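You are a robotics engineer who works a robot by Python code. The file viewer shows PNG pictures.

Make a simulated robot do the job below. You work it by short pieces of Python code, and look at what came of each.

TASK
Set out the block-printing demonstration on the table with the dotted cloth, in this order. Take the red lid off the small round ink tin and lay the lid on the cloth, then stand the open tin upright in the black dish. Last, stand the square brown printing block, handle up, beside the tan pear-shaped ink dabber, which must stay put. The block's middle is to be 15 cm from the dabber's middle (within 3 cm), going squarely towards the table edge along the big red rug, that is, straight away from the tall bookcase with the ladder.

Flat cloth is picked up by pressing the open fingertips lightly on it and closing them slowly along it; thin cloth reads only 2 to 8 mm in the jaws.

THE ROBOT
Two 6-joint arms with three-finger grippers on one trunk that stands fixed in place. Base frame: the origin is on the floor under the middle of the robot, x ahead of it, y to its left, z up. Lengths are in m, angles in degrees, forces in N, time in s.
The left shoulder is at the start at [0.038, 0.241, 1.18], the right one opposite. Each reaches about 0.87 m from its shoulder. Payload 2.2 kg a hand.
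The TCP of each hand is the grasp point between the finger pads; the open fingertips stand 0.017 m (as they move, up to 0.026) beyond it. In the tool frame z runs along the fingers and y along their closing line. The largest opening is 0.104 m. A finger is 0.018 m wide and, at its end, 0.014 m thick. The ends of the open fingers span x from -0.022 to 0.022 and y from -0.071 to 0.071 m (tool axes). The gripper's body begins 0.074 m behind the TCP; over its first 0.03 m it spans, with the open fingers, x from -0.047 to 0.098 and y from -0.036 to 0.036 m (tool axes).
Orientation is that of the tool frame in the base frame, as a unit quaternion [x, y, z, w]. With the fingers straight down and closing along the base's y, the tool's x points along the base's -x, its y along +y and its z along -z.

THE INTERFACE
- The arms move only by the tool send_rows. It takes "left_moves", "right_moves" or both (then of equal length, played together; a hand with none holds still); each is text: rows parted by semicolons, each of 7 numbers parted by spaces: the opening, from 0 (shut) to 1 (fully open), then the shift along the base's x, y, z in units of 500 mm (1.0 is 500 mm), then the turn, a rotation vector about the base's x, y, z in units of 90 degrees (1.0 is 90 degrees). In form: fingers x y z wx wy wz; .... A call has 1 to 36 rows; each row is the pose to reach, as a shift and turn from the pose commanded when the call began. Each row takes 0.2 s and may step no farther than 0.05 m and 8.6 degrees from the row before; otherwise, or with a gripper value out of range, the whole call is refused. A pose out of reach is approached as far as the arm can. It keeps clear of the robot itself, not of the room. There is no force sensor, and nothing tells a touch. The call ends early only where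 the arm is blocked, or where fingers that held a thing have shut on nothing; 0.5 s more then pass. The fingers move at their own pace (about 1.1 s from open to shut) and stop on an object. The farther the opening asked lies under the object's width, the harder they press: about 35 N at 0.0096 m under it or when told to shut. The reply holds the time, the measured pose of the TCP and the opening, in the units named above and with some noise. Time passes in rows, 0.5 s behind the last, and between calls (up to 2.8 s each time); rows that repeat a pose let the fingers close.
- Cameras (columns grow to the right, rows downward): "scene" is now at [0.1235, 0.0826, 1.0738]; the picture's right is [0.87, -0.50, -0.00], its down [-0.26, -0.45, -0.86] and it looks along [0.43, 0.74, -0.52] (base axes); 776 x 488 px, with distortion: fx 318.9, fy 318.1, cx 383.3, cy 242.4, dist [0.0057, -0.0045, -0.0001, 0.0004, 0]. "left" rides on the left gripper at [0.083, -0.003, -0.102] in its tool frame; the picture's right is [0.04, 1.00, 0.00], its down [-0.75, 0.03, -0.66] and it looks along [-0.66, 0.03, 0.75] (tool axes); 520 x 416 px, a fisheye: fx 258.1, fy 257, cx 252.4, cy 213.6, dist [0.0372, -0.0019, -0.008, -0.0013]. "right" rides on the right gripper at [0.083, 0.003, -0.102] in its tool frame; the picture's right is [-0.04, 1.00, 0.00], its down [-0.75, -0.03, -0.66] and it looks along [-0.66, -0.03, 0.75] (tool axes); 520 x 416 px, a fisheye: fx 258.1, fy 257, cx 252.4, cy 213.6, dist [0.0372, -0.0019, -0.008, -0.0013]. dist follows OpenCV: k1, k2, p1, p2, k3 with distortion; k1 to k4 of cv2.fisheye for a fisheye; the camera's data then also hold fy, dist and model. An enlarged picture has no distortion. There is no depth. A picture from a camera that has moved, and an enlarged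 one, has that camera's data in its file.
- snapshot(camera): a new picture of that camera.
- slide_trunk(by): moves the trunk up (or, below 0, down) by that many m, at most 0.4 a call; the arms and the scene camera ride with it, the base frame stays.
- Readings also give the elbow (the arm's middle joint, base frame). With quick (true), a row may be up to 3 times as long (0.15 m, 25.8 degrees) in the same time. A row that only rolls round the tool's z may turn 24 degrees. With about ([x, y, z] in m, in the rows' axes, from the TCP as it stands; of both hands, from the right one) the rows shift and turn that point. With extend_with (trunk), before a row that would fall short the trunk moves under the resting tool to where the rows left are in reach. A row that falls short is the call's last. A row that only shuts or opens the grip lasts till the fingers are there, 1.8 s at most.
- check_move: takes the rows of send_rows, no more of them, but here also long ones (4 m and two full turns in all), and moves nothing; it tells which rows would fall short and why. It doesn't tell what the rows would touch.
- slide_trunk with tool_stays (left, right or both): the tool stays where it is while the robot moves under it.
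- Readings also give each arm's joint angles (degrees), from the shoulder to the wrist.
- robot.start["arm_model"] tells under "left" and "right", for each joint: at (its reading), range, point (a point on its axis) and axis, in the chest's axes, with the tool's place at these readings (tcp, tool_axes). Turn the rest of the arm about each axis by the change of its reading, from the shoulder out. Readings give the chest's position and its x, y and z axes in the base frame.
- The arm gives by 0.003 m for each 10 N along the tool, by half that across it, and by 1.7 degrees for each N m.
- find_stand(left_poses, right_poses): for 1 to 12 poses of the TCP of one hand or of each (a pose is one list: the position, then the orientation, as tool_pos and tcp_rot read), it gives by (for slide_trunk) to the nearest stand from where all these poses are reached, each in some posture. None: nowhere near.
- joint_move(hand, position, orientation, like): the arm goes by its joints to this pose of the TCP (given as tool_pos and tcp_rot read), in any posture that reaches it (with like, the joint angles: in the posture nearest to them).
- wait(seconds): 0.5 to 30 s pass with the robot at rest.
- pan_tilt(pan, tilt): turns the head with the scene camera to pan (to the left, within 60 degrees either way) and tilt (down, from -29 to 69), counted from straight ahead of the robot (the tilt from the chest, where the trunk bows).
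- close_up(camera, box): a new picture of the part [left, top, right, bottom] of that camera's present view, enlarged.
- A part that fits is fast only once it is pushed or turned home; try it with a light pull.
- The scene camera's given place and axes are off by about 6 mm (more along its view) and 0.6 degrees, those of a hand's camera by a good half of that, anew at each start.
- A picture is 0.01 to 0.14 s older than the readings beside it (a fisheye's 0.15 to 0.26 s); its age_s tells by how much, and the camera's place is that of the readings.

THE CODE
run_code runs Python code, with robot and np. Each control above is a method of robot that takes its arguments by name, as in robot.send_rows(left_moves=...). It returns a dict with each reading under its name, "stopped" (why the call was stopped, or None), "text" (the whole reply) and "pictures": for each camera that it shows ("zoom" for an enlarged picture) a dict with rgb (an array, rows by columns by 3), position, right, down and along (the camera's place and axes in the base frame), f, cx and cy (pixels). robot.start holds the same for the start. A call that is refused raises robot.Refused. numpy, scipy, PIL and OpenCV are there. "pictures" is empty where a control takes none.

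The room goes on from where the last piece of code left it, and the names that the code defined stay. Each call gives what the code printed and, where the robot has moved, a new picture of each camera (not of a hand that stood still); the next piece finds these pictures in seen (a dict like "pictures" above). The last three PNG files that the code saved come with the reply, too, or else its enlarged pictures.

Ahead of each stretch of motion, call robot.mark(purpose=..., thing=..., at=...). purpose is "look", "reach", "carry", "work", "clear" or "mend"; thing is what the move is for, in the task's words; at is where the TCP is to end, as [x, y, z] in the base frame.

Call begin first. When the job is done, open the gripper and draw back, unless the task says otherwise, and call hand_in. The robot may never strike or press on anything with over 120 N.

Request:
begin()

```text
The code runs in /workdir/runs/start0.
t: 0.0
left_tool_pos: [0.3724, 0.5077, 1.0835]
left_tcp_rot: [0.001, 1.0, 0.0, 0.0]
left_finger_gap: 0.1041
left_joint angles: [9.2, 107.7, 0.0, 107.1, 108.4, -89.9, 16.2]
left_elbow: [0.0596, 0.5688, 1.2844]
right_tool_pos: [0.6529, 0.0037, 0.9945]
right_tcp_rot: [0.001, 1.0, -0.001, 0.0]
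right_finger_gap: 0.1042
right_joint angles: [88.7, -22.0, 0.0, 15.1, -2.0, -100.1, 21.6]
right_elbow: [0.3591, -0.1124, 1.1829]
trunk travel left (down, up): [-0.373, 0.368]
chest position: [0.018, 0.0005, 1.1821]
chest axes: [[0.9976, -0.0004, -0.0698], [0.0004, 1.0, -0.0003], [0.0698, 0.0003, 0.9976]]
head pan, tilt: [60.2, 31.1]
at 0 s; pictures: scene, right, left
```

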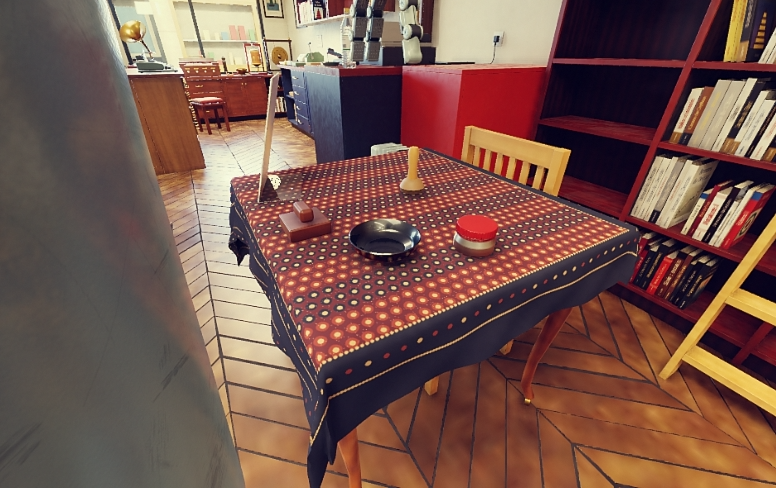

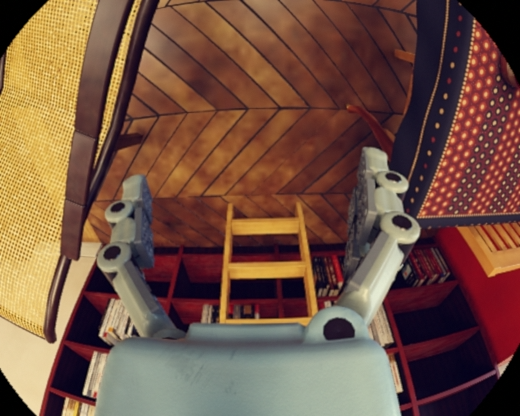

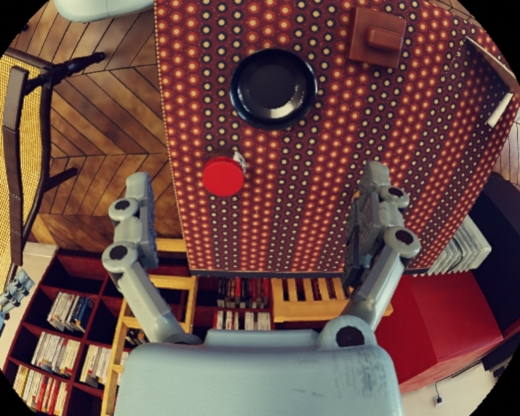

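```python
import json
from PIL import Image
s=robot.start
for k,v in s.items():
    if k not in('pictures',): print(k, v)
for k,p in s['pictures'].items():
    print(k,{a:b for a,b in p.items() if a!='rgb'})
z1=robot.close_up(camera='scene',box=[330,190,520,290])
z2=robot.close_up(camera='scene',box=[230,130,450,260])
print({a:b for a,b in z1['pictures']['zoom'].items() if a!='rgb'}, z1['pictures']['zoom']['rgb'].shape)
```

```text
stopped None
text t: 0.0
left_tool_pos: [0.3724, 0.5077, 1.0835]
left_tcp_rot: [0.001, 1.0, 0.0, 0.0]
left_finger_gap: 0.1041
left_joint angles: [9.2, 107.7, 0.0, 107.1, 108.4, -89.9, 16.2]
left_elbow: [0.0596, 0.5688, 1.2844]
right_tool_pos: [0.6529, 0.0037, 0.9945]
right_tcp_rot: [0.001, 1.0, -0.001, 0.0]
right_finger_gap: 0.1042
right_joint angles: [88.7, -22.0, 0.0, 15.1, -2.0, -100.1, 21.6]
right_elbow: [0.3591, -0.1124, 1.1829]
trunk travel left (down, up): [-0.373, 0.368]
chest position: [0.018, 0.0005, 1.1821]
chest axes: [[0.9976, -0.0004, -0.0698], [0.0004, 1.0, -0.0003], [0.0698, 0.0003, 0.9976]]
head pan, tilt: [60.2, 31.1]
t 0.0
left_tool_pos [0.3724, 0.5077, 1.0835]
left_tcp_rot [0.001, 1.0, 0.0, 0.0]
left_finger_gap 0.1041
left_joint angles [9.2, 107.7, 0.0, 107.1, 108.4, -89.9, 16.2]
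left_elbow [0.0596, 0.5688, 1.2844]
right_tool_pos [0.6529, 0.0037, 0.9945]
right_tcp_rot [0.001, 1.0, -0.001, 0.0]
right_finger_gap 0.1042
right_joint angles [88.7, -22.0, 0.0, 15.1, -2.0, -100.1, 21.6]
right_elbow [0.3591, -0.1124, 1.1829]
trunk travel left (down, up) [-0.373, 0.368]
chest position [0.018, 0.0005, 1.1821]
chest axes [[0.9976, -0.0004, -0.0698], [0.0004, 1.0, -0.0003], [0.0698, 0.0003, 0.9976]]
head pan, tilt [60.2, 31.1]
arm_model {'left': {'at': [9.23, 107.73, 0.0, 107.06, 108.44, -89.89, 16.19], 'range': [[-66.0, 170.0], [-23.0, 147.0], [0.0, 0.0], [2.0, 144.0], [-164.0, 164.0], [-115.0, 115.0], [-172.0, 172.0]], 'point': [[0.0195, 0.1699, 0.0003], [0.0195, 0.2409, 0.0003], [0.0144, 0.3389, 0.0313], [0.0327, 0.5677, 0.1084], [0.1372, 0.5671, 0.1252], [0.3435, 0.5069, 0.1393], [0.3474, 0.5069, 0.0845]], 'axis': [[0.0, -1.0, -0.0003], [0.987, 0.0, 0.1608], [0.0, 0.0, 0.0], [0.1531, 0.3048, -0.94], [-0.9579, 0.2794, -0.0654], [-0.2787, -0.9602, -0.0202], [-0.0703, -0.0006, 0.9975]], 'slides': [False, False, False, False, False, False, False], 'tcp': [0.3585, 0.507, -0.0723], 'tool_axes': [[-0.9975, 0.0006, -0.0703], [0.0006, 1.0, 0.0007], [0.0703, 0.0006, -0.9975]]}, 'right': {'at': [88.66, -21.96, 0.0, 15.08, -2.0, -100.09, 21.63], 'range': [[-66.0, 170.0], [-23.0, 147.0], [0.0, 0.0], [2.0, 144.0], [-164.0, 164.0], [-115.0, 115.0], [-172.0, 172.0]], 'point': [[0.0195, -0.1705, 0.0002], [0.0195, -0.2415, 0.0002], [0.115, -0.203, -0.002], [0.3384, -0.1132, 0.0233], [0.4364, -0.0736, 0.0181], [0.6306, 0.0041, 0.0697], [0.6345, 0.0042, 0.0148]], 'axis': [[0.0, -1.0, -0.0003], [-0.0229, 0.0003, -0.9997], [0.0, 0.0, 0.0], [0.3738, -0.9275, -0.0088], [0.9013, 0.361, 0.2396], [0.366, -0.9303, 0.025], [0.0705, 0.0009, -0.9975]], 'slides': [False, False, False,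 False, False, False, False], 'tcp': [0.6455, 0.0043, -0.142], 'tool_axes': [[-0.9975, 0.002, -0.0705], [0.0019, 1.0, 0.001], [0.0705, 0.0009, -0.9975]]}}
scene {'position': array([0.1235, 0.0826, 1.0738]), 'right': array([ 8.672e-01, -4.979e-01, -2.000e-04]), 'down': array([-0.2576, -0.4483, -0.856 ]), 'along': array([ 0.4261,  0.7424, -0.517 ]), 'f': 318.9, 'cx': 383.3, 'cy': 242.4, 'fy': 318.1, 'dist': array([ 0.0057, -0.0045, -0.0001,  0.0004,  0.    ]), 'model': 'radial', 'age_s': 0.026}
right {'position': array([0.5714, 0.0081, 1.0962]), 'right': array([ 4.080e-02,  9.992e-01, -4.000e-04]), 'down': array([ 0.753 , -0.0305,  0.6574]), 'along': array([ 0.6568, -0.0271, -0.7536]), 'f': 258.1, 'cx': 252.4, 'cy': 213.6, 'fy': 257.0, 'dist': array([ 0.0372, -0.0019, -0.008 , -0.0013]), 'model': 'fisheye', 'age_s': 0.179}
left {'position': array([0.2892, 0.5039, 1.1854]), 'right': array([-3.720e-02,  9.993e-01, -5.000e-04]), 'down': array([0.7546, 0.0284, 0.6556]), 'along': array([ 0.6551,  0.0241, -0.7551]), 'f': 258.1, 'cx': 252.4, 'cy': 213.6, 'fy': 257.0, 'dist': array([ 0.0372, -0.0019, -0.008 , -0.0013]), 'model': 'fisheye', 'age_s': 0.161}
{'position': array([0.1235, 0.0826, 1.0738]), 'right': array([ 8.672e-01, -4.979e-01, -2.000e-04]), 'down': array([-0.2576, -0.4483, -0.856 ]), 'along': array([ 0.4261,  0.7424, -0.517 ]), 'f': 1304.1, 'cx': 217.7, 'cy': 253.4, 'age_s': 0.026} (487, 776, 3)
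at 0 s; pictures: 002_zoom.png, 003_zoom.png
```

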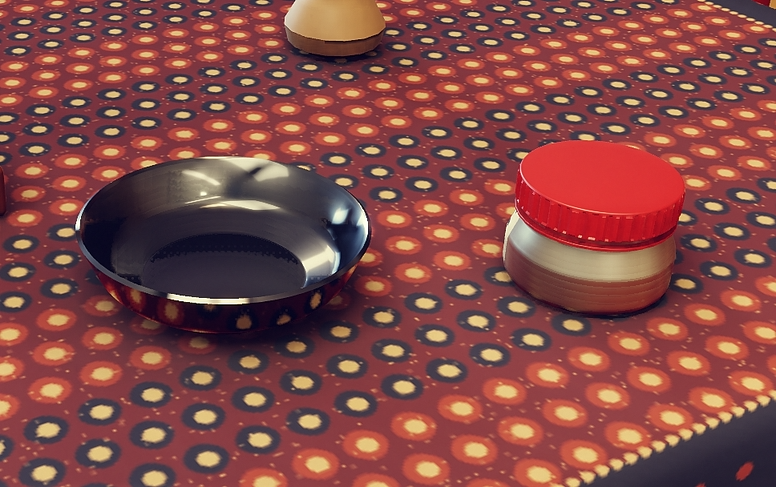

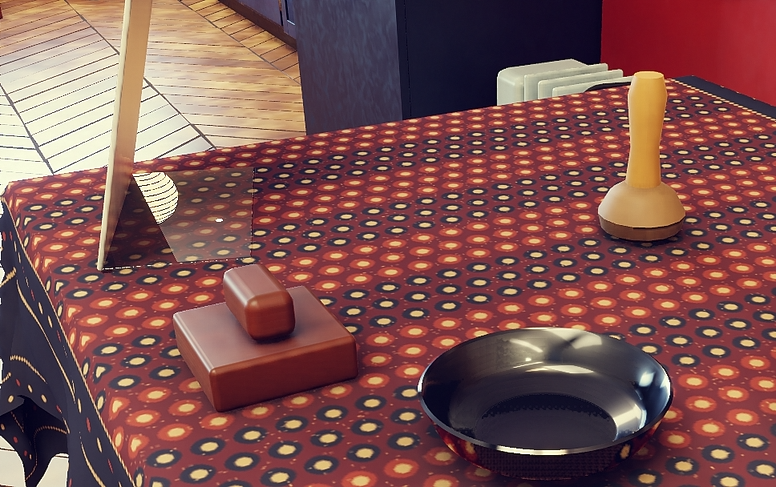

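```python
Z={}
def zoom(name,cam,box):
    r=robot.close_up(camera=cam,box=box); p=r['pictures']['zoom']; Z[name]=p
    print(name,{a:(np.round(b,4).tolist() if not isinstance(b,str) else b) for a,b in p.items() if a!='rgb'},p['rgb'].shape); return p
Z['s1']=z1['pictures']['zoom'];Z['s2']=z2['pictures']['zoom']
zoom('tin','scene',[440,205,515,265])
zoom('ltin','left',[180,130,280,220])
zoom('lall','left',[200,0,430,200])
```

```text
tin {'position': [0.1235, 0.0826, 1.0738], 'right': [0.8672, -0.4979, -0.0002], 'down': [-0.2576, -0.4483, -0.856], 'along': [0.4261, 0.7424, -0.517], 'f': 2584.8, 'cx': -374.7, 'cy': 303.6, 'age_s': 0.026} (487, 776, 3)
ltin {'position': [0.2892, 0.5039, 1.1854], 'right': [-0.0372, 0.9993, -0.0005], 'down': [0.7546, 0.0284, 0.6556], 'along': [0.6551, 0.0241, -0.7551], 'f': 1275.3, 'cx': 378.6, 'cy': 463.0, 'age_s': 0.161} (520, 520, 3)
lall {'position': [0.2892, 0.5039, 1.1854], 'right': [-0.0372, 0.9993, -0.0005], 'down': [0.7546, 0.0284, 0.6556], 'along': [0.6551, 0.0241, -0.7551], 'f': 377.1, 'cx': 99.0, 'cy': 524.0, 'age_s': 0.161} (520, 520, 3)
at 0 s; pictures: 004_zoom.png, 005_zoom.png, 006_zoom.png
```

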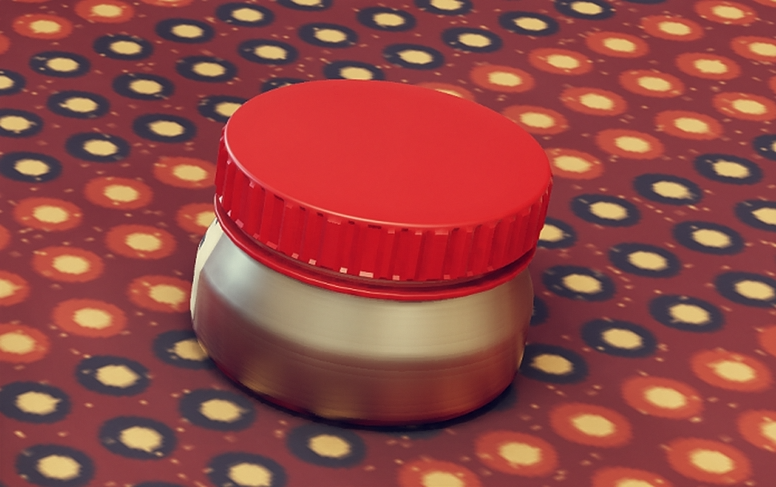

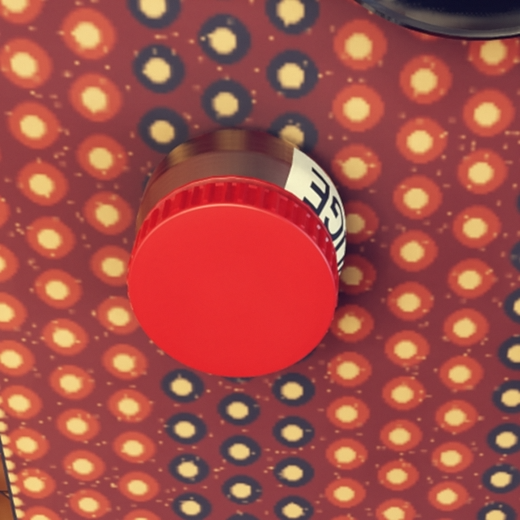

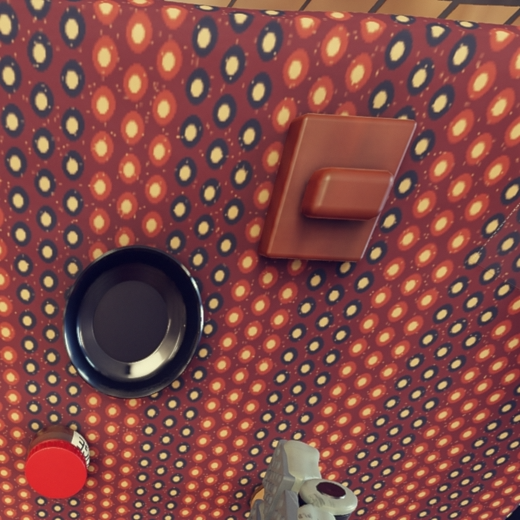

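```python
import cv2
from scipy.spatial.transform import Rotation as R
from scipy.optimize import least_squares
np.set_printoptions(precision=4,suppress=True,linewidth=160)
def ray(p,u,v):
    f=p['f'];fy=p.get('fy',f)
    K=np.array([[f,0,p['cx']],[0,fy,p['cy']],[0,0,1.]])
    pt=np.array([[[u,v]]],float)
    m=p.get('model')
    if m=='fisheye': x,y=cv2.fisheye.undistortPoints(pt,K,np.array(p['dist'],float))[0,0]
    elif m: x,y=cv2.undistortPoints(pt,K,np.array(p['dist'],float))[0,0]
    else: x,y=(u-p['cx'])/f,(v-p['cy'])/fy
    d=x*np.array(p['right'])+y*np.array(p['down'])+np.array(p['along'])
    return np.array(p['position'],float),d/np.linalg.norm(d)
def proj(p,X):
    X=np.atleast_2d(X)-np.array(p['position'])
    c=np.stack([X@np.array(p['right']),X@np.array(p['down']),X@np.array(p['along'])],1)
    f=p['f'];fy=p.get('fy',f)
    K=np.array([[f,0,p['cx']],[0,fy,p['cy']],[0,0,1.]])
    m=p.get('model')
    if m=='fisheye':
        r=np.hypot(c[:,0],c[:,1]);th=np.arctan2(r,c[:,2]);k=p['dist']
        td=th*(1+k[0]*th**2+k[1]*th**4+k[2]*th**6+k[3]*th**8)
        return np.stack([f*td*c[:,0]/r+p['cx'],fy*td*c[:,1]/r+p['cy']],1)
    if m: return cv2.projectPoints(c,np.zeros(3),np.zeros(3),K,np.array(p['dist'],float))[0][:,0]
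    return np.stack([f*c[:,0]/c[:,2]+p['cx'],fy*c[:,1]/c[:,2]+p['cy']],1)
def onz(p,u,v,z):
    o,d=ray(p,u,v);return o+d*(z-o[2])/d[2]
def tri(*obs):
    A=np.zeros((3,3));b=np.zeros(3);rs=[]
    for p,u,v in obs:
        o,d=ray(p,u,v);M=np.eye(3)-np.outer(d,d);A+=M;b+=M@o;rs.append((o,M))
    X=np.linalg.solve(A,b)
    return X,[round(float(np.linalg.norm(M@(X-o))),4) for o,M in rs]
print('lid top',tri((Z['tin'],388,153),(Z['ltin'],233,289)))
print('dish rim c',tri((Z['s1'],224,226),(Z['lall'],134,322)))
print('block corners top')
for a,b in [((213,373),(306,116)),((354,338),(265,255)),((174,313),(416,121)),((304,286),(360,259))]:
    print(tri((Z['s2'],*a),(Z['lall'],*b)))
print('bottom',tri((Z['s2'],217,411),(Z['lall'],291,123)),tri((Z['s2'],358,376),(Z['lall'],259,253)))
# dots next to the tin
```

```text
lid top (array([0.5485, 0.4605, 0.79  ]), [0.0011, 0.0011])
dish rim c (array([0.3857, 0.5407, 0.7692]), [0.0036, 0.0036])
block corners top
(array([0.2384, 0.6597, 0.7625]), [0.0018, 0.0018])
(array([0.3242, 0.6568, 0.7637]), [0.0004, 0.0004])
(array([0.2382, 0.7441, 0.7645]), [0.0018, 0.0018])
(array([0.3243, 0.7458, 0.762 ]), [0.0007, 0.0007])
bottom (array([0.2382, 0.6587, 0.7377]), [0.0003, 0.0003]) (array([0.3254, 0.6605, 0.7355]), [0.0007, 0.0007])
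at 0 s; pictures: none, as the robot has not moved
```

```python
S=robot.start['pictures']['scene'];L0=robot.start['pictures']['left'];R0=robot.start['pictures']['right']
zt=0.737
for n,uv in dict(near=(320,365),right=(634,229),far=(420,149),left=(231,181)).items(): print(n,onz(S,*uv,zt))
for uv in [(155,5),(162,120),(176,200),(190,270),(270,273),(350,273),(430,5),(470,25)]: print(uv,onz(L0,*uv,zt))
zoom('dab','scene',[370,135,460,200])
zoom('blk','scene',[265,190,350,250])
zoom('dish','scene',[340,205,430,270])
```

```text
near [0.1851 0.3485 0.737 ]
right [0.9051 0.3422 0.737 ]
far [0.8853 1.1172 0.737 ]
left [0.1827 1.1035 0.737 ]
(155, 5) [0.2449 0.3477 0.737 ]
(162, 120) [0.4536 0.3419 0.737 ]
(176, 200) [0.6439 0.3443 0.737 ]
(190, 270) [0.907 0.342 0.737]
(270, 273) [0.9085 0.5786 0.737 ]
(350, 273) [0.912  0.8303 0.737 ]
(430, 5) [0.1886 0.8065 0.737 ]
(470, 25) [0.1904 0.9104 0.737 ]
dab {'position': [0.1235, 0.0826, 1.0738], 'right': [0.8672, -0.4979, -0.0002], 'down': [-0.2576, -0.4483, -0.856], 'along': [0.4261, 0.7424, -0.517], 'f': 2384.7, 'cx': 151.3, 'cy': 804.6, 'age_s': 0.026} (487, 776, 3)
blk {'position': [0.1235, 0.0826, 1.0738], 'right': [0.8672, -0.4979, -0.0002], 'down': [-0.2576, -0.4483, -0.856], 'along': [0.4261, 0.7424, -0.517], 'f': 2584.8, 'cx': 1002.4, 'cy': 425.7, 'age_s': 0.026} (487, 776, 3)
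dish {'position': [0.1235, 0.0826, 1.0738], 'right': [0.8672, -0.4979, -0.0002], 'down': [-0.2576, -0.4483, -0.856], 'along': [0.4261, 0.7424, -0.517], 'f': 2387.7, 'cx': 375.2, 'cy': 280.5, 'age_s': 0.026} (487, 776, 3)
at 0 s; pictures: 007_zoom.png, 008_zoom.png, 009_zoom.png
```

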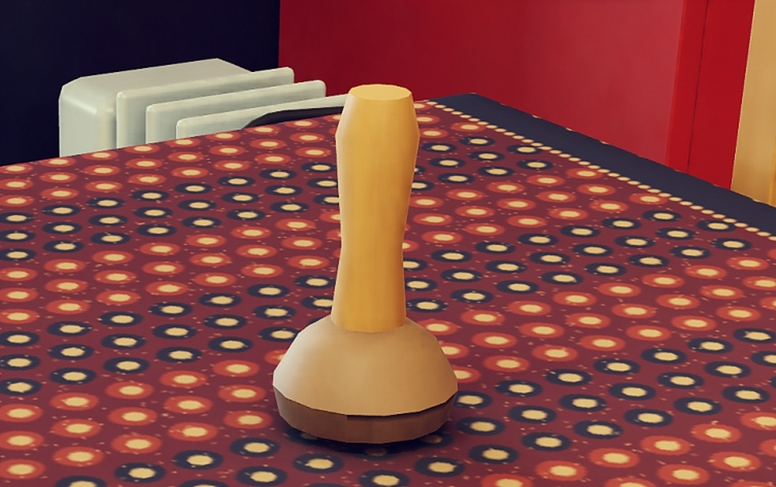

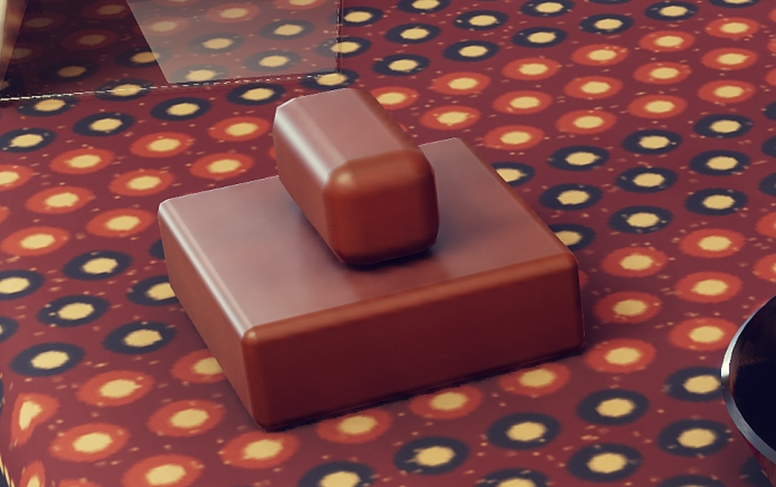

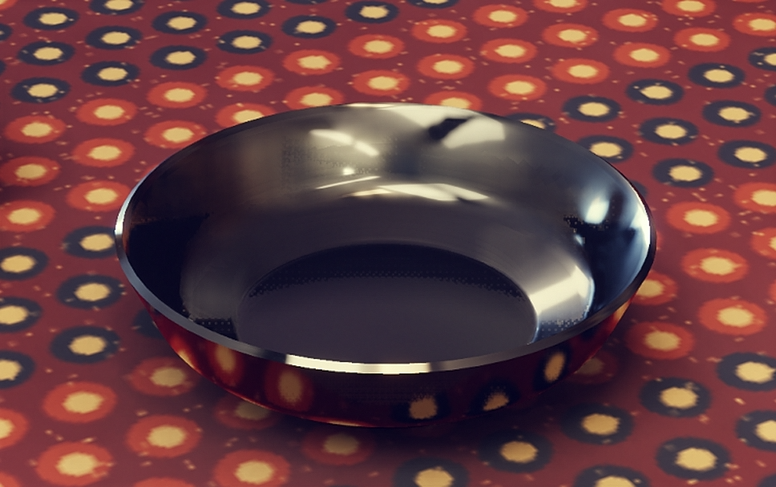

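```python
def fitc(obs,x0,fixz=None):
    def res(x):
        z=x[2] if fixz is None else fixz
        r=[]
        for p,pts in obs:
            for u,v in pts:
                X=onz(p,u,v,z); r.append(np.hypot(*(X[:2]-x[:2]))-x[3])
        return np.array(r)
    s=least_squares(res,x0); return s.x,np.abs(s.fun).max()
lid=fitc([(Z['tin'],[(225,135),(260,97),(330,79),(400,83),(470,102),(530,137),(552,177),(520,212),(440,227),(350,217),(270,188),(235,160)]),
          (Z['ltin'],[(129,290),(150,235),(235,204),(310,232),(337,290),(310,347),(235,377),(160,350)])],[.55,.46,.79,.035])
print('lid',lid)
rim=fitc([(Z['dish'],[(115,235),(150,172),(250,120),(380,103),(520,122),(620,172),(656,238),(620,310),(520,357),(380,374),(250,355),(150,303)]),
          (Z['lall'],[(65,322),(85,268),(135,246),(185,268),(204,315),(185,372),(135,398),(85,376)])],[.385,.54,.77,.07])
print('rim',rim)
fl=fitc([(Z['dish'],[(237,320),(270,272),(380,242),(490,266),(536,320)]),
          (Z['lall'],[(93,322),(131,281),(169,320),(131,362)])],[.385,.54,.745,.04])
print('floor',fl)
def circ(c,z,r,n=90):
    a=np.linspace(0,2*np.pi,n);return np.stack([c[0]+r*np.cos(a),c[1]+r*np.sin(a),np.full(n,z)],1)
def draw(p,curves,name,scale=1):
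    im=np.ascontiguousarray(p['rgb']).copy()
    if scale!=1: im=cv2.resize(im,None,fx=scale,fy=scale,interpolation=cv2.INTER_CUBIC)
    cols=[(0,255,0),(0,255,255),(255,255,0),(255,0,255),(255,255,255),(0,128,255)]
    for i,c in enumerate(curves):
        q=(proj(p,c)+.5)*scale-.5
        cv2.polylines(im,[np.round(q*16).astype(np.int32)],False,cols[i%6],1,cv2.LINE_AA,4)
    Image.fromarray(im).save(name)
c=lid[0]
cur=[circ(c,c[2],c[3]),circ(c,c[2]-.014,c[3]+.001),circ(c,.752,.038),circ(c,.738,.036)]
draw(Z['tin'],cur,'a.png');draw(Z['ltin'],cur,'b.png')
# dabber
for z in(0.750,.752,.755): print(fitc([(Z['dab'],[(273,380),(290,400),(350,415),(420,410),(450,397),(458,385)])],[.6,.8,z,.03],z))
```

```text
lid (array([0.5497, 0.461 , 0.7898, 0.0375]), np.float64(0.004045234425012395))
rim (array([0.3905, 0.5428, 0.7689, 0.0695]), np.float64(0.002269081476492671))
floor (array([0.3904, 0.5416, 0.7415, 0.0395]), np.float64(0.0009899113783054525))
(array([0.611 , 0.7725, 0.5956, 0.0343]), np.float64(0.000362416846625864))
(array([0.608 , 0.7682, 0.7471, 0.034 ]), np.float64(0.0003601812540342461))
(array([0.6034, 0.7618, 0.755 , 0.0337]), np.float64(0.00035682292990493747))
at 0 s; pictures: a.png, b.png
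```

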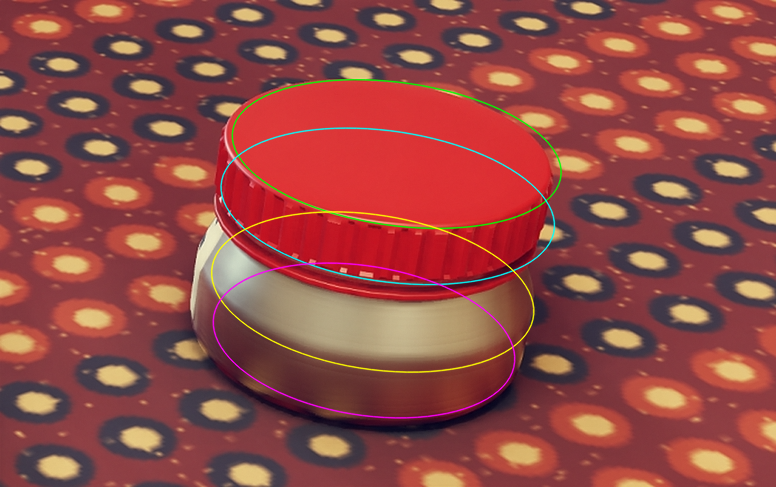

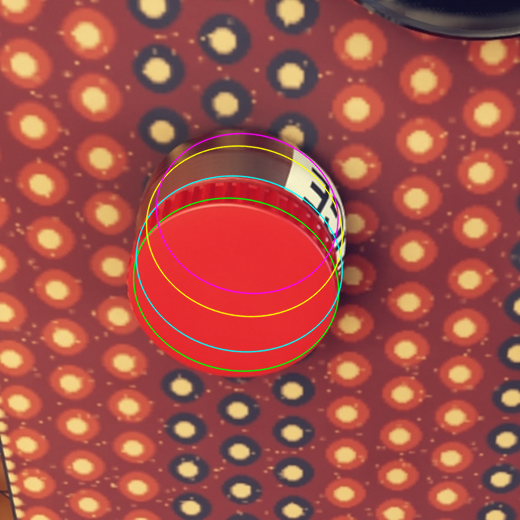

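```python
AM=robot.start['arm_model']
st=dict(robot.start)
def chest(s=None):
    s=s or st
    return np.array(s['chest position']),np.array(s['chest axes']).T
IDX=[0,1,3,4,5,6]
def fk(h,q,s=None,pts=False):
    m=AM[h];Rm=np.eye(3);t=np.zeros(3);P=[]
    for i in range(7):
        p=np.array(m['point'][i]);a=np.array(m['axis'][i])
        P.append(Rm@p+t)
        if np.linalg.norm(a)<.5: continue
        Ri=R.from_rotvec(a/np.linalg.norm(a)*np.radians(q[i]-m['at'][i])).as_matrix()
        t=t+Rm@(p-Ri@p);Rm=Rm@Ri
    cp,cR=chest(s)
    pos=cp+cR@(Rm@np.array(m['tcp'])+t);rot=cR@Rm@np.array(m['tool_axes']).T
    if pts: return pos,R.from_matrix(rot),np.array([cp+cR@p for p in P])
    return pos,R.from_matrix(rot)
def ik(h,pos,rot,q0,s=None):
    rg=np.array(AM[h]['range'])[IDX]
    def full(x):
        q=np.zeros(7);q[IDX]=x;return q
    def res(x):
        p,r=fk(h,full(x),s);return np.r_[p-pos,.2*(r*rot.inv()).as_rotvec()]
    x0=np.clip(np.array(q0,float)[IDX],rg[:,0]+1e-3,rg[:,1]-1e-3)
    o=least_squares(res,x0,bounds=(rg[:,0],rg[:,1]))
    return np.round(full(o.x),1),round(float(np.linalg.norm(o.fun)),4)
for h in('left','right'):
    p,r,P=fk(h,st[h+'_joint angles'],pts=True);print(p,r.as_quat());print(P)
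DOWN=R.from_quat([0,1,0,0])
def down(yaw): return R.from_euler('z',yaw,degrees=True)*DOWN
def side(yaw,up=0): return R.from_euler('z',yaw,degrees=True)*R.from_euler('y',-90-up,degrees=True)*DOWN
print(side(60).as_matrix())
for yaw in(50,70,90):
  for up in (0,-25):
    print(yaw,up,robot.find_stand(right_poses=[[.549,.461,.76]+side(yaw,up).as_quat().tolist()])['text'])
for yaw in range(-180,181,30): print(yaw,ik('left',np.array([.549,.461,.80]),down(yaw),[30,40,0,60,50,-80,16+yaw*.9]))
```

```text
[0.3707 0.5072 1.0844] [ 0.0008  1.      0.0003 -0.0001]
[[0.0375 0.1704 1.181 ]
 [0.0376 0.2414 1.181 ]
 [0.0347 0.3394 1.2122]
 [0.0585 0.5683 1.2876]
 [0.1639 0.5676 1.297 ]
 [0.3706 0.5071 1.2966]
 [0.3707 0.5071 1.2416]]
[0.652  0.0049 0.9959] [0.0006 1.     0.0003 0.0008]
[[ 0.0374 -0.17    1.181 ]
 [ 0.0374 -0.241   1.181 ]
 [ 0.1325 -0.2025  1.1722]
 [ 0.3571 -0.1126  1.182 ]
 [ 0.4545 -0.073   1.1701]
 [ 0.6518  0.0048  1.2082]
 [ 0.6519  0.0049  1.1531]]
[[-0.    -0.866  0.5  ]
 [-0.     0.5    0.866]
 [-1.     0.    -0.   ]]
50 0 by: None
50 -25 by: None
70 0 by: None
70 -25 by: None
90 0 by: None
90 -25 by: None
-180 (array([  32.4,   29.6,    0. ,   80.6,   28.5, -104.7, -172. ]), 0.0529)
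-150 (array([  40.2,   26.6,    0. ,   67.9,   22.1, -106.1, -160.1]), 0.0)
-120 (array([  40.2,   26.6,    0. ,   67.9,   22.1, -106.1, -130.1]), 0.0)
-90 (array([  40.2,   26.6,    0. ,   67.9,   22.1, -106.1, -100.1]), 0.0)
-60 (array([  40.2,   26.6,    0. ,   67.9,   22.1, -106.1,  -70.1]), 0.0)
-30 (array([  40.2,   26.6,    0. ,   67.9,   22.1, -106.1,  -40.1]), 0.0)
0 (array([  40.2,   26.6,    0. ,   67.9,   22.1, -106.1,  -10.1]), 0.0)
30 (array([  40.2,   26.6,    0. ,   67.9,   22.1, -106.1,   19.9]), 0.0)
60 (array([  40.2,   26.6,    0. ,   67.9,   22.1, -106.1,   49.9]), 0.0)
90 (array([  40.2,   26.6,    0. ,   67.9,   22.1, -106.1,   79.9]), 0.0)
120 (array([  40.2,   26.6,    0. ,   67.9,   22.1, -106.1,  109.9]), 0.0)
150 (array([  40.2,   26.6,    0. ,   67.9,   22.1, -106.1,  139.9]), 0.0)
180 (array([  40.3,   26.6,    0. ,   67.9,   22.1, -106.1,  169.9]), 0.0)
at 0 s; pictures: scene
```

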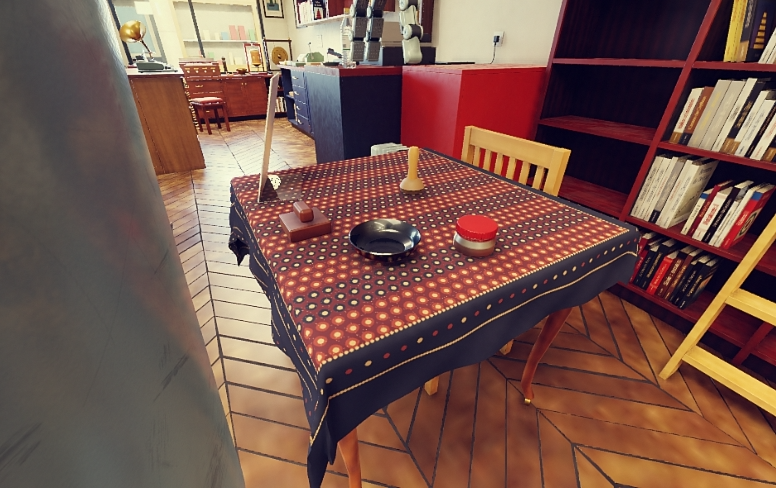

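```python
zoom('rf1','right',[80,160,220,350]);zoom('rf2','right',[300,135,440,350]);zoom('lchair','left',[0,30,140,290])
```

```text
rf1 {'position': [0.5714, 0.0081, 1.0962], 'right': [0.0408, 0.9992, -0.0004], 'down': [0.753, -0.0305, 0.6574], 'along': [0.6568, -0.0271, -0.7536], 'f': 557.9, 'cx': 536.3, 'cy': 136.7, 'age_s': 0.179} (520, 520, 3)
rf2 {'position': [0.5714, 0.0081, 1.0962], 'right': [0.0408, 0.9992, -0.0004], 'down': [0.753, -0.0305, 0.6574], 'along': [0.6568, -0.0271, -0.7536], 'f': 476.6, 'cx': -17.3, 'cy': 180.3, 'age_s': 0.179} (520, 520, 3)
lchair {'position': [0.2892, 0.5039, 1.1854], 'right': [-0.0372, 0.9993, -0.0005], 'down': [0.7546, 0.0284, 0.6556], 'along': [0.6551, 0.0241, -0.7551], 'f': 200.5, 'cx': 429.8, 'cy': 429.8, 'age_s': 0.161} (520, 520, 3)
at 0 s; pictures: 017_zoom.png, 018_zoom.png, 019_zoom.png
```

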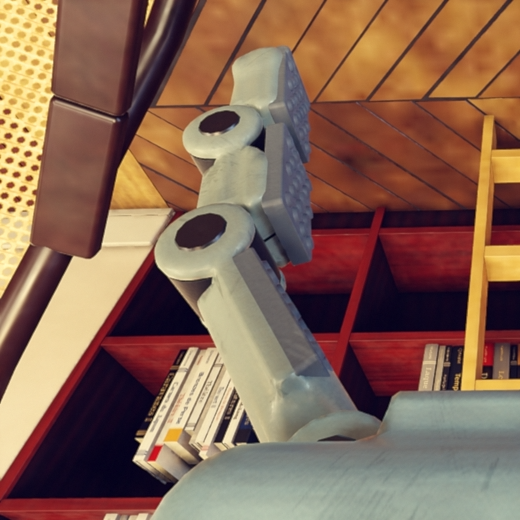

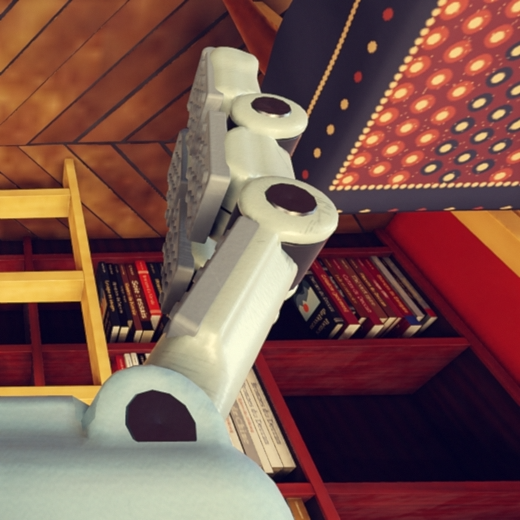

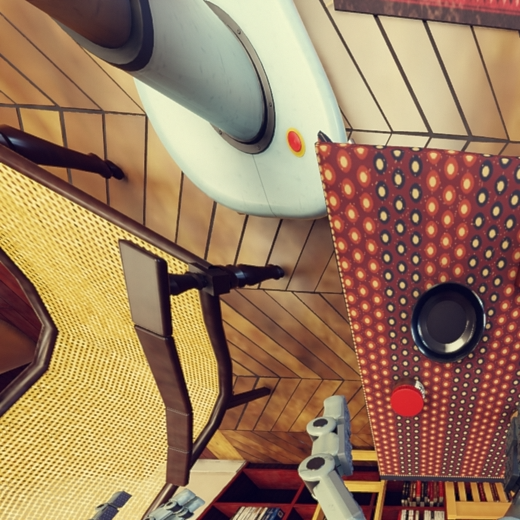

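```python
LC=Z['lchair']
print('armrest end',tri((R0,70,256),(LC,178,485)))
print('armrest j',tri((R0,77,205),(LC,180,449)))
print('armrest j2',tri((R0,88,136),(LC,178,410)))
print('rear foot',tri((R0,143,137),(LC,268,391)), onz(LC,280,271,0))
print('back top',tri((R0,52,338),(L0,12,283)))
print('ladder foot',onz(R0,230,204,0),onz(R0,299,203,0),onz(S,663,377,0))
print('ladder rung1',tri((R0,299,226),(S,690,353)),'rung2',tri((R0,305,268),(S,730,297)))
print('rug',onz(LC,335,10,0),onz(LC,519,32,0))
# finger geometry in tool frame
def tool(h,s=None):
    s=s or st
    return np.array(s[h+'_tool_pos']),R.from_quat(s[h+'_tcp_rot'])
def ontoolx(p,u,v,x,h,s=None):
    P,Rr=tool(h,s);o,d=ray(p,u,v);o=Rr.inv().apply(o-P);d=Rr.inv().apply(d);return o+d*(x-o[0])/d[0]
for n,uv in dict(tipin=(283,47),tipout=(237,58),j2=(219,123),j2out=(184,135),j1=(200,231),j1out=(155,245),pad1end=(283,110),pad2s=(280,125),pad2e=(283,200)).items(): print('thumb',n,ontoolx(Z['rf1'],*uv,.009,'right'))
for n,uv in dict(tipin=(208,48),tipout=(256,58),j2=(270,106),j2out=(307,118),j1=(291,198),j1out=(337,215),pad2s=(212,112),pad2e=(213,175)).items(): print('fing',n,ontoolx(Z['rf2'],*uv,.022,'right'))
for x,y in[(.5,.1),(.55,.1),(.58,.1),(.58,.13),(.55,.13),(.6,.15)]:
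  for z in(.85,.92):
    print(x,y,z,'L',ik('left',np.array([x,y,z+.05]),down(0),[60,-10,0,50,0,-100,-20]))
    for yaw in(65,80): print('     R',yaw,ik('right',np.array([x,y,z]),side(yaw),[50,-10,0,50,-70,-60,-50]),ik('right',np.array([x,y,z]),side(yaw),[50,-10,0,50,70,-60,90]))
```

```text
armrest end (array([ 1.0965, -0.5852,  0.6736]), [0.0024, 0.0024])
armrest j (array([ 0.9299, -0.4938,  0.6187]), [0.0061, 0.0061])
armrest j2 (array([ 0.7492, -0.3872,  0.5913]), [0.0062, 0.0062])
rear foot (array([ 0.9947, -0.5157,  0.0421]), [0.0066, 0.0066]) [ 0.3685 -0.1893  0.    ]
back top (array([ 0.6639, -0.0363,  1.0313]), [0.0555, 0.0555])
ladder foot [ 1.4519 -0.1509  0.    ] [1.4596 0.2276 0.    ] [1.4384 0.2261 0.    ]
ladder rung1 (array([1.5624, 0.2211, 0.0735]), [0.0048, 0.0048]) rung2 (array([1.6108, 0.2255, 0.3288]), [0.0027, 0.0027])
rug [-0.2163  0.2209  0.    ] [-0.2058  0.7416  0.    ]
thumb tipin [ 0.009  -0.0622  0.0186]
thumb tipout [ 0.009  -0.0721  0.0142]
thumb j2 [ 0.009  -0.0656 -0.011 ]
thumb j2out [ 0.009  -0.0714 -0.0146]
thumb j1 [ 0.009  -0.0562 -0.0404]
thumb j1out [ 0.009  -0.0626 -0.0431]
thumb pad1end [ 0.009  -0.0532 -0.0072]
thumb pad2s [ 0.009  -0.0521 -0.0123]
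thumb pad2e [ 0.009  -0.0441 -0.0337]
fing tipin [0.022  0.0623 0.0177]
fing tipout [0.022  0.0722 0.0111]
fing j2 [ 0.022   0.0657 -0.0113]
fing j2out [ 0.022   0.0712 -0.0164]
fing j1 [ 0.022   0.0561 -0.0407]
fing j1out [ 0.022   0.0616 -0.0451]
fing pad2s [ 0.022   0.0523 -0.0129]
fing pad2e [ 0.022   0.045  -0.0339]
0.5 0.1 0.85 L (array([  31.6,  -23. ,    0. ,   98.8,  -22.4, -115. ,   -2.7]), 0.0552)
     R 65 (array([  8.5, -22.5,   0. ,  87.2,  66.6, -64. , -87.8]), 0.0) (array([  8.5, -22.5,   0. ,  87.2,  66.6, -64. , -87.8]), 0.0)
     R 80 (array([ 18.1, -17.3,   0. ,  76.9,  72.9, -76.2, -88.4]), 0.0) (array([ 18.1, -17.3,   0. ,  76.9,  72.9, -76.2, -88.4]), 0.0)
0.5 0.1 0.92 L (array([  34.9,  -23. ,    0. ,  103.6,  -21.5, -115. ,   -3.9]), 0.0928)
     R 65 (array([ 11.5, -23. ,   0. ,  95.2,  63.3, -70. , -77.3]), 0.0158) (array([ 11.5, -23. ,   0. ,  95.2,  63.3, -70. , -77.3]), 0.0158)
     R 80 (array([ 18.6, -20.2,   0. ,  88.2,  67.6, -79.7, -76.8]), 0.0) (array([ 18.6, -20.2,   0. ,  88.2,  67.6, -79.7, -76.8]), 0.0)
0.55 0.1 0.85 L (array([  40.7,  -23. ,    0. ,   85.6,  -24.4, -115. ,    0.8]), 0.0349)
     R 65 (array([ 17.9, -19.4,   0. ,  76.2,  70.7, -60.5, -89. ]), 0.0) (array([ 17.9, -19.4,   0. ,  76.2,  70.7, -60.5, -89. ]), 0.0)
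     R 80 (array([ 28.1, -14.9,   0. ,  63.1,  77. , -73.4, -92.1]), 0.0) (array([ 28.1, -14.9,   0. ,  63.1,  77. , -73.4, -92.1]), 0.0)
0.55 0.1 0.92 L (array([  44.8,  -23. ,    0. ,   88.7,  -24.1, -115. ,   -0.1]), 0.0691)
     R 65 (array([ 18.2, -22.6,   0. ,  87.6,  61.8, -64.7, -76.7]), 0.0) (array([ 18.2, -22.6,   0. ,  87.6,  61.8, -64.7, -76.7]), 0.0)
     R 80 (array([ 27.8, -17.1,   0. ,  75.8,  71.6, -76.1, -79.5]), 0.0) (array([ 27.8, -17.1,   0. ,  75.8,  71.6, -76.1, -79.5]), 0.0)
0.58 0.1 0.85 L (array([  48.7,  -18.8,    0. ,   73.6,  -16.5, -115. ,    5.4]), 0.0228)
     R 65 (array([ 23.8, -17.8,   0. ,  68.4,  73.8, -58.6, -91. ]), 0.0) (array([ 23.8, -17.8,   0. ,  68.4,  73.8, -58.6, -91. ]), 0.0)
     R 80 (array([ 34.9, -13.7,   0. ,  52.7,  80.1, -71.8, -95.9]), 0.0) (array([ 34.9, -13.7,   0. ,  52.7,  80.1, -71.8, -95.9]), 0.0)
0.58 0.1 0.92 L (array([  51.2,  -22.1,    0. ,   78.6,  -23.1, -115. ,    3. ]), 0.0561)
     R 65 (array([ 23.8, -20.5,   0. ,  80.5,  64.6, -62.2, -77.7]), 0.0) (array([ 23.8, -20.5,   0. ,  80.5,  64.6, -62.2, -77.7]), 0.0)
     R 80 (array([ 33.7, -15.5,   0. ,  67. ,  74.4, -74.1, -82.3]), 0.0) (array([ 33.7, -15.5,   0. ,  67. ,  74.4, -74.1, -82.3]), 0.0)
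0.58 0.13 0.85 L (array([  47.7,  -15.4,    0. ,   76. ,  -14.3, -115. ,    3.6]), 0.0285)
     R 65 (array([ 24.8, -20.8,   0. ,  65.3,  72.2, -56.5, -92.9]), 0.0) (array([ 24.8, -20.8,   0. ,  65.3,  72.2, -56.5, -92.9]), 0.0)
     R 80 (array([ 36.3, -16.4,   0. ,  49.1,  78.8, -69.4, -97.7]), 0.0) (array([ 36.3, -16.4,   0. ,  49.1,  78.8, -69.4, -97.7]), 0.0)
0.58 0.13 0.92 L (array([  50.2,  -18.8,    0. ,   81.2,  -21.3, -115. ,    1. ]), 0.062)
     R 65 (array([ 25.2, -23. ,   0. ,  76.5,  63.9, -60.9, -80.2]), 0.005) (array([ 25.2, -23. ,   0. ,  76.5,  63.9, -60.9, -80.2]), 0.005)
     R 80 (array([ 34.6, -18.6,   0. ,  64.2,  72.1, -72.1, -83.8]), 0.0) (array([ 34.6, -18.6,   0. ,  64.2,  72.1, -72.1, -83.8]), 0.0)
0.55 0.13 0.85 L (array([  39.7,  -19.8,    0. ,   88.3,  -22.7, -115. ,   -0.9]), 0.041)
     R 65 (array([ 18.6, -22.7,   0. ,  73.3,  68.5, -58.7, -90.9]), 0.0) (array([ 18.6, -22.7,   0. ,  73.3,  68.5, -58.7, -90.9]), 0.0)
     R 80 (array([ 29.1, -17.9,   0. ,  60.2,  75. , -71.2, -93.6]), 0.0) (array([ 29.1, -17.9,   0. ,  60.2,  75. , -71.2, -93.6]), 0.0)
0.55 0.13 0.92 L (array([  42.3,  -23. ,    0. ,   93.6,  -29.2, -115. ,   -4.6]), 0.0715)
     R 65 (array([ 21.3, -23. ,   0. ,  81.3,  64.6, -64.7, -80.3]), 0.0166) (array([ 21.3, -23. ,   0. ,  81.3,  64.6, -64.7, -80.3]), 0.0166)
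     R 80 (array([ 28.4, -20.5,   0. ,  73.2,  68.8, -74.4, -81. ]), 0.0) (array([ 28.4, -20.5,   0. ,  73.2,  68.8, -74.4, -81. ]), 0.0)
0.6 0.15 0.85 L (array([  52.5,  -11.3,    0. ,   69. ,   -9.1, -115. ,    4.3]), 0.0195)
     R 65 (array([ 30.2, -21.5,   0. ,  56.5,  74.7, -53.5, -96.6]), 0.0) (array([ 30.2, -21.5,   0. ,  56.5,  74.7, -53.5, -96.6]), 0.0)
     R 80 (array([  44.1,  -17.1,    0. ,   35.4,   82.4,  -66.4, -104.1]), 0.0) (array([  44.1,  -17.1,    0. ,   35.4,   82.4,  -66.4, -104.1]), 0.0)
0.6 0.15 0.92 L (array([  59.4,  -11.9,    0. ,   66.1,   -9.9, -115. ,    4.7]), 0.0533)
     R 65 (array([ 30.5, -23. ,   0. ,  67.8,  66.4, -58.1, -83.5]), 0.0083) (array([ 30.5, -23. ,   0. ,  67.8,  66.4, -58.1, -83.5]), 0.0083)
     R 80 (array([ 40.1, -19.3,   0. ,  54.6,  73.7, -69. , -87.6]), 0.0) (array([ 40.1, -19.3,   0. ,  54.6,  73.7, -69. , -87.6]), 0.0)
at 0 s; pictures: none, as the robot has not moved
```

```python
def sh(dz):
    s=dict(st);s['chest position']=list(np.array(st['chest position'])+[0,0,dz]);return s
KP=dict(tin=(.549,.461,.80),tinup=(.549,.461,.88),lid=(.66,.45,.755),dish=(.39,.542,.80),dishup=(.39,.542,.87),mid=(.48,.33,.87),blk=(.281,.702,.785),blkup=(.281,.702,.86),tgt=(.455,.765,.785),ho=(.56,.11,.86),houp=(.56,.11,.91))
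for dz in(.05,.10,.13,.16):
    print('dz',dz)
    for k,p in KP.items(): print('  ',k,*ik('left',np.array(p),down(-80),[30,20,0,60,20,-90,-90],sh(dz)))
    for yaw in (55,65,75): print('   R',yaw,*ik('right',np.array([.56,.11,.81]),side(yaw),[20,-10,0,60,70,-60,-90],sh(dz)))
```

```text
dz 0.05
   tin [ 38.8  25.    0.   61.6  20.5 -98.6 -91.7] 0.0
   tinup [  41.7   27.5    0.    70.7   22.9 -110.2  -89.3] 0.0
   lid [ 64.8  17.1   0.   10.6   8.5 -66.4 -97.6] 0.0323
   dish [  5.4  52.9   0.   89.4  52.9 -91.  -80.5] 0.0
   dishup [  5.4  62.4   0.   96.1  62.7 -94.2 -74.5] 0.0
   mid [  23.7   18.9    0.   101.1   22.5 -115.   -75. ] 0.0225
   blk [ -22.1   77.4    0.    71.6   87.   -61.4 -100.6] 0.0
   blkup [ -27.7   90.     0.    70.8  102.1  -65.  -102.5] 0.0238
   tgt [  56.2   47.6    0.    10.5   27.6  -68.2 -128.6] 0.0333
   ho [  40.1  -16.7    0.    74.8  -14.4 -111.5  -75.3] 0.0
   houp [  42.2  -18.2    0.    79.   -16.9 -115.   -76.5] 0.0136
   R 55 [  18.6  -19.2    0.    57.7   86.3  -46.7 -112.3] 0.0
   R 65 [  25.   -16.2    0.    49.8   86.6  -56.1 -111.5] 0.0
   R 75 [  34.   -13.7    0.    36.5   88.   -65.3 -114.6] 0.0
dz 0.1
   tin [ 39.   23.2   0.   52.9  18.8 -90.2 -93.7] 0.0
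   tinup [  39.5   26.     0.    65.6   21.5 -103.2  -90.7] 0.0
   lid [ 60.5  16.6   0.   10.5   9.5 -59.5 -97.4] 0.048
   dish [  6.4  46.7   0.   82.8  46.7 -87.4 -85.2] 0.0
   dishup [  5.2  55.6   0.   91.6  55.6 -92.1 -78.7] 0.0
   mid [  23.8   14.8    0.    94.5   15.2 -114.2  -78.7] 0.0
   blk [  -8.9   64.2    0.    63.5   72.3  -67.1 -105.8] 0.0
   blkup [ -36.4   90.     0.    73.3  103.8  -52.4 -101.5] 0.0039
   tgt [  50.9   45.7    0.    10.5   30.7  -61.5 -128.1] 0.0472
   ho [  38.   -15.7    0.    69.3  -13.4 -104.   -74.3] 0.0
   houp [  40.1  -16.7    0.    74.8  -14.4 -111.5  -75.3] 0.0
   R 55 [  25.2  -16.9    0.    38.5  101.5  -47.6 -129.9] 0.0
   R 65 [  35.3  -14.2    0.    22.8  101.2  -57.3 -131.9] 0.0
   R 75 [  43.6  -12.8    0.    10.5   97.7  -63.8 -132.7] 0.012
dz 0.13
   tin [ 40.2  22.    0.   45.8  17.7 -84.3 -95.2] 0.0
   tinup [ 38.8  25.    0.   61.6  20.5 -98.6 -91.7] 0.0
   lid [ 58.   16.2   0.   10.6  10.1 -55.4 -97.3] 0.0588
   dish [  7.4  43.3   0.   78.   43.5 -84.7 -88.2] 0.0
   dishup [  5.5  51.6   0.   88.2  51.6 -90.4 -81.4] 0.0
   mid [  22.3   14.     0.    91.1   14.1 -109.4  -79.7] 0.0
   blk [  -3.3   58.7    0.    57.4   66.6  -67.4 -109.9] 0.0
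   blkup [ -20.2   75.6    0.    70.9   84.8  -62.5 -100.9] 0.0
   tgt [  48.    44.6    0.    10.5   32.3  -57.3 -127.8] 0.057
   ho [ 37.4 -15.1   0.   65.1 -12.7 -99.2 -73.6] 0.0
   houp [  38.7  -16.1    0.    71.7  -13.8 -107.1  -74.7] 0.0
   R 55 [  37.4  -15.6    0.    10.6  117.9  -52.5 -149.7] 0.0021
   R 65 [  39.7  -13.9    0.    10.5  106.8  -56.6 -140.8] 0.0132
   R 75 [  42.   -12.8    0.    10.5   97.7  -61.1 -134.3] 0.0273
dz 0.16
   tin [ 42.8  20.9   0.   36.   16.5 -77.3 -97.2] 0.0
   tinup [ 38.7  23.9   0.   56.7  19.5 -93.7 -92.9] 0.0
   lid [ 55.6  15.8   0.   10.5  10.5 -51.3 -97.1] 0.0708
   dish [  8.8  40.1   0.   72.6  40.5 -81.5 -91.2] 0.0
   dishup [  6.1  47.9   0.   84.2  47.9 -88.2 -84.3] 0.0
   mid [  21.3   13.2    0.    87.2   13.  -104.6  -80.6] 0.0
   blk [   2.4   53.8    0.    49.8   61.8  -66.3 -114.7] 0.0
   blkup [ -12.    67.4    0.    66.2   75.7  -66.4 -104. ] 0.0
   tgt [  45.2   43.3    0.    10.5   33.7  -53.2 -127.4] 0.0678
   ho [ 37.2 -14.4   0.   60.  -12.  -94.  -72.8] 0.0
   houp [  37.8  -15.5    0.    68.   -13.2 -102.4  -74.1] 0.0
   R 55 [  36.1  -15.5    0.    10.5  118.   -50.  -150.8] 0.0193
   R 65 [  38.3  -13.9    0.    10.5  106.9  -54.  -142.2] 0.0298
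   R 75 [  40.4  -12.8    0.    10.5   97.6  -58.4 -135.7] 0.0431
at 0 s; pictures: none, as the robot has not moved
```

```python
s7=sh(.07)
qg,e=ik('left',np.array([.549,.460,.875]),down(-80),[30,20,0,60,20,-90,-90],s7);print(qg,e)
q0=np.array(st['left_joint angles'])
for t in np.linspace(0,1,9):
    p,r,P=fk('left',q0+(qg-q0)*t,s7,True);print(round(t,2),p,r.as_matrix()[:,2],'elbow',P[3])
print('sign top',tri((S,275,74),(L0,519,90)), onz(S,259,203,.737))
```

```text
[  40.4   26.7    0.    68.5   22.2 -106.8  -89.9] 0.0
0.0 [0.3707 0.5072 1.1544] [-0.0002  0.0006 -1.    ] elbow [0.0585 0.5683 1.3576]
0.12 [0.3939 0.5461 1.1345] [ 0.0964  0.0095 -0.9953] elbow [0.0606 0.5815 1.3004]
0.25 [0.415  0.5772 1.1057] [ 0.1622  0.0192 -0.9866] elbow [0.0708 0.5842 1.2429]
0.38 [0.4355 0.597  1.069 ] [ 0.1962  0.0262 -0.9802] elbow [0.0887 0.5761 1.1878]
0.5 [0.4566 0.6025 1.0264] [ 0.2002  0.0273 -0.9794] elbow [0.1134 0.5577 1.1375]
0.62 [0.479  0.5916 0.9814] [ 0.1777  0.0214 -0.9838] elbow [0.1433 0.5293 1.0942]
0.75 [0.5026 0.5634 0.9383] [ 0.1331  0.0108 -0.991 ] elbow [0.1766 0.4921 1.0599]
0.88 [0.5265 0.5189 0.9015] [ 0.0718  0.0008 -0.9974] elbow [0.211  0.447  1.0357]
1.0 [0.549  0.4601 0.8747] [-0.     -0.0002 -1.    ] elbow [0.2441 0.3955 1.0223]
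sign top (array([0.2772, 0.7164, 1.036 ]), [0.006, 0.006]) [0.2219 0.8955 0.737 ]
at 0 s; pictures: none, as the robot has not moved
```

```python
LOG=[]
def upd(r):
    for k,v in r.items():
        if k not in('pictures','text'): st[k]=v
    print(r['text'] if r.get('stopped') else '\n'.join(l for l in r['text'].split('\n') if 'elbow' not in l and 'chest axes' not in l)); return r
def snap(cam):
    r=robot.snapshot(camera=cam);p=r['pictures'][cam]
    for k,v in r.items():
        if k not in('pictures','text'): st[k]=v
    LOG.append((cam,p,dict(st)));return p
LOG.append(('scene',S,dict(st)));LOG.append(('left',L0,dict(st)))
robot.mark(purpose='reach',thing='red lid of the ink tin',at=[.549,.460,.80])
upd(robot.slide_trunk(by=.07));print(st['chest axes'])
S1=snap('scene');L1=snap('left')
upd(robot.joint_move(hand='left',position=[.549,.460,.875],orientation=down(-80).as_quat().tolist(),like=qg.tolist()))
S2=snap('scene');L2=snap('left')
```

```text
t: 1.5
left_tool_pos: [0.3723, 0.5082, 1.1531]
left_tcp_rot: [0.001, 1.0, 0.0, -0.001]
left_finger_gap: 0.1041
left_joint angles: [3.4, 112.0, 0.0, 105.6, 111.6, -85.5, 14.4]
right_tool_pos: [0.6512, 0.0048, 1.0813]
right_tcp_rot: [0.002, 1.0, 0.0, 0.013]
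right_finger_gap: 0.1042
right_joint angles: [90.2, -21.8, 0.0, 11.5, -1.3, -98.3, 21.8]
trunk travel left (down, up): [-0.443, 0.298]
chest position: [0.0113, 0.0008, 1.2506]
head pan, tilt: [60.2, 31.1]
[[0.9993, 0.0, -0.0379], [0.0, 1.0, -0.0006], [0.0379, 0.0006, 0.9993]]
t: 5.3
left_tool_pos: [0.5483, 0.4602, 0.8739]
left_tcp_rot: [0.644, 0.765, 0.002, 0.002]
left_finger_gap: 0.1041
left_joint angles: [39.9, 26.1, 0.0, 66.7, 21.3, -106.0, -90.5]
right_tool_pos: [0.6504, 0.0038, 1.0813]
right_tcp_rot: [0.002, 1.0, 0.0, 0.013]
right_finger_gap: 0.1042
right_joint angles: [90.5, -21.8, 0.0, 11.0, -1.2, -98.1, 21.8]
trunk travel left (down, up): [-0.443, 0.298]
chest position: [0.0109, 0.0004, 1.2506]
head pan, tilt: [60.2, 31.1]
at 5 s; pictures: scene, right, left
```

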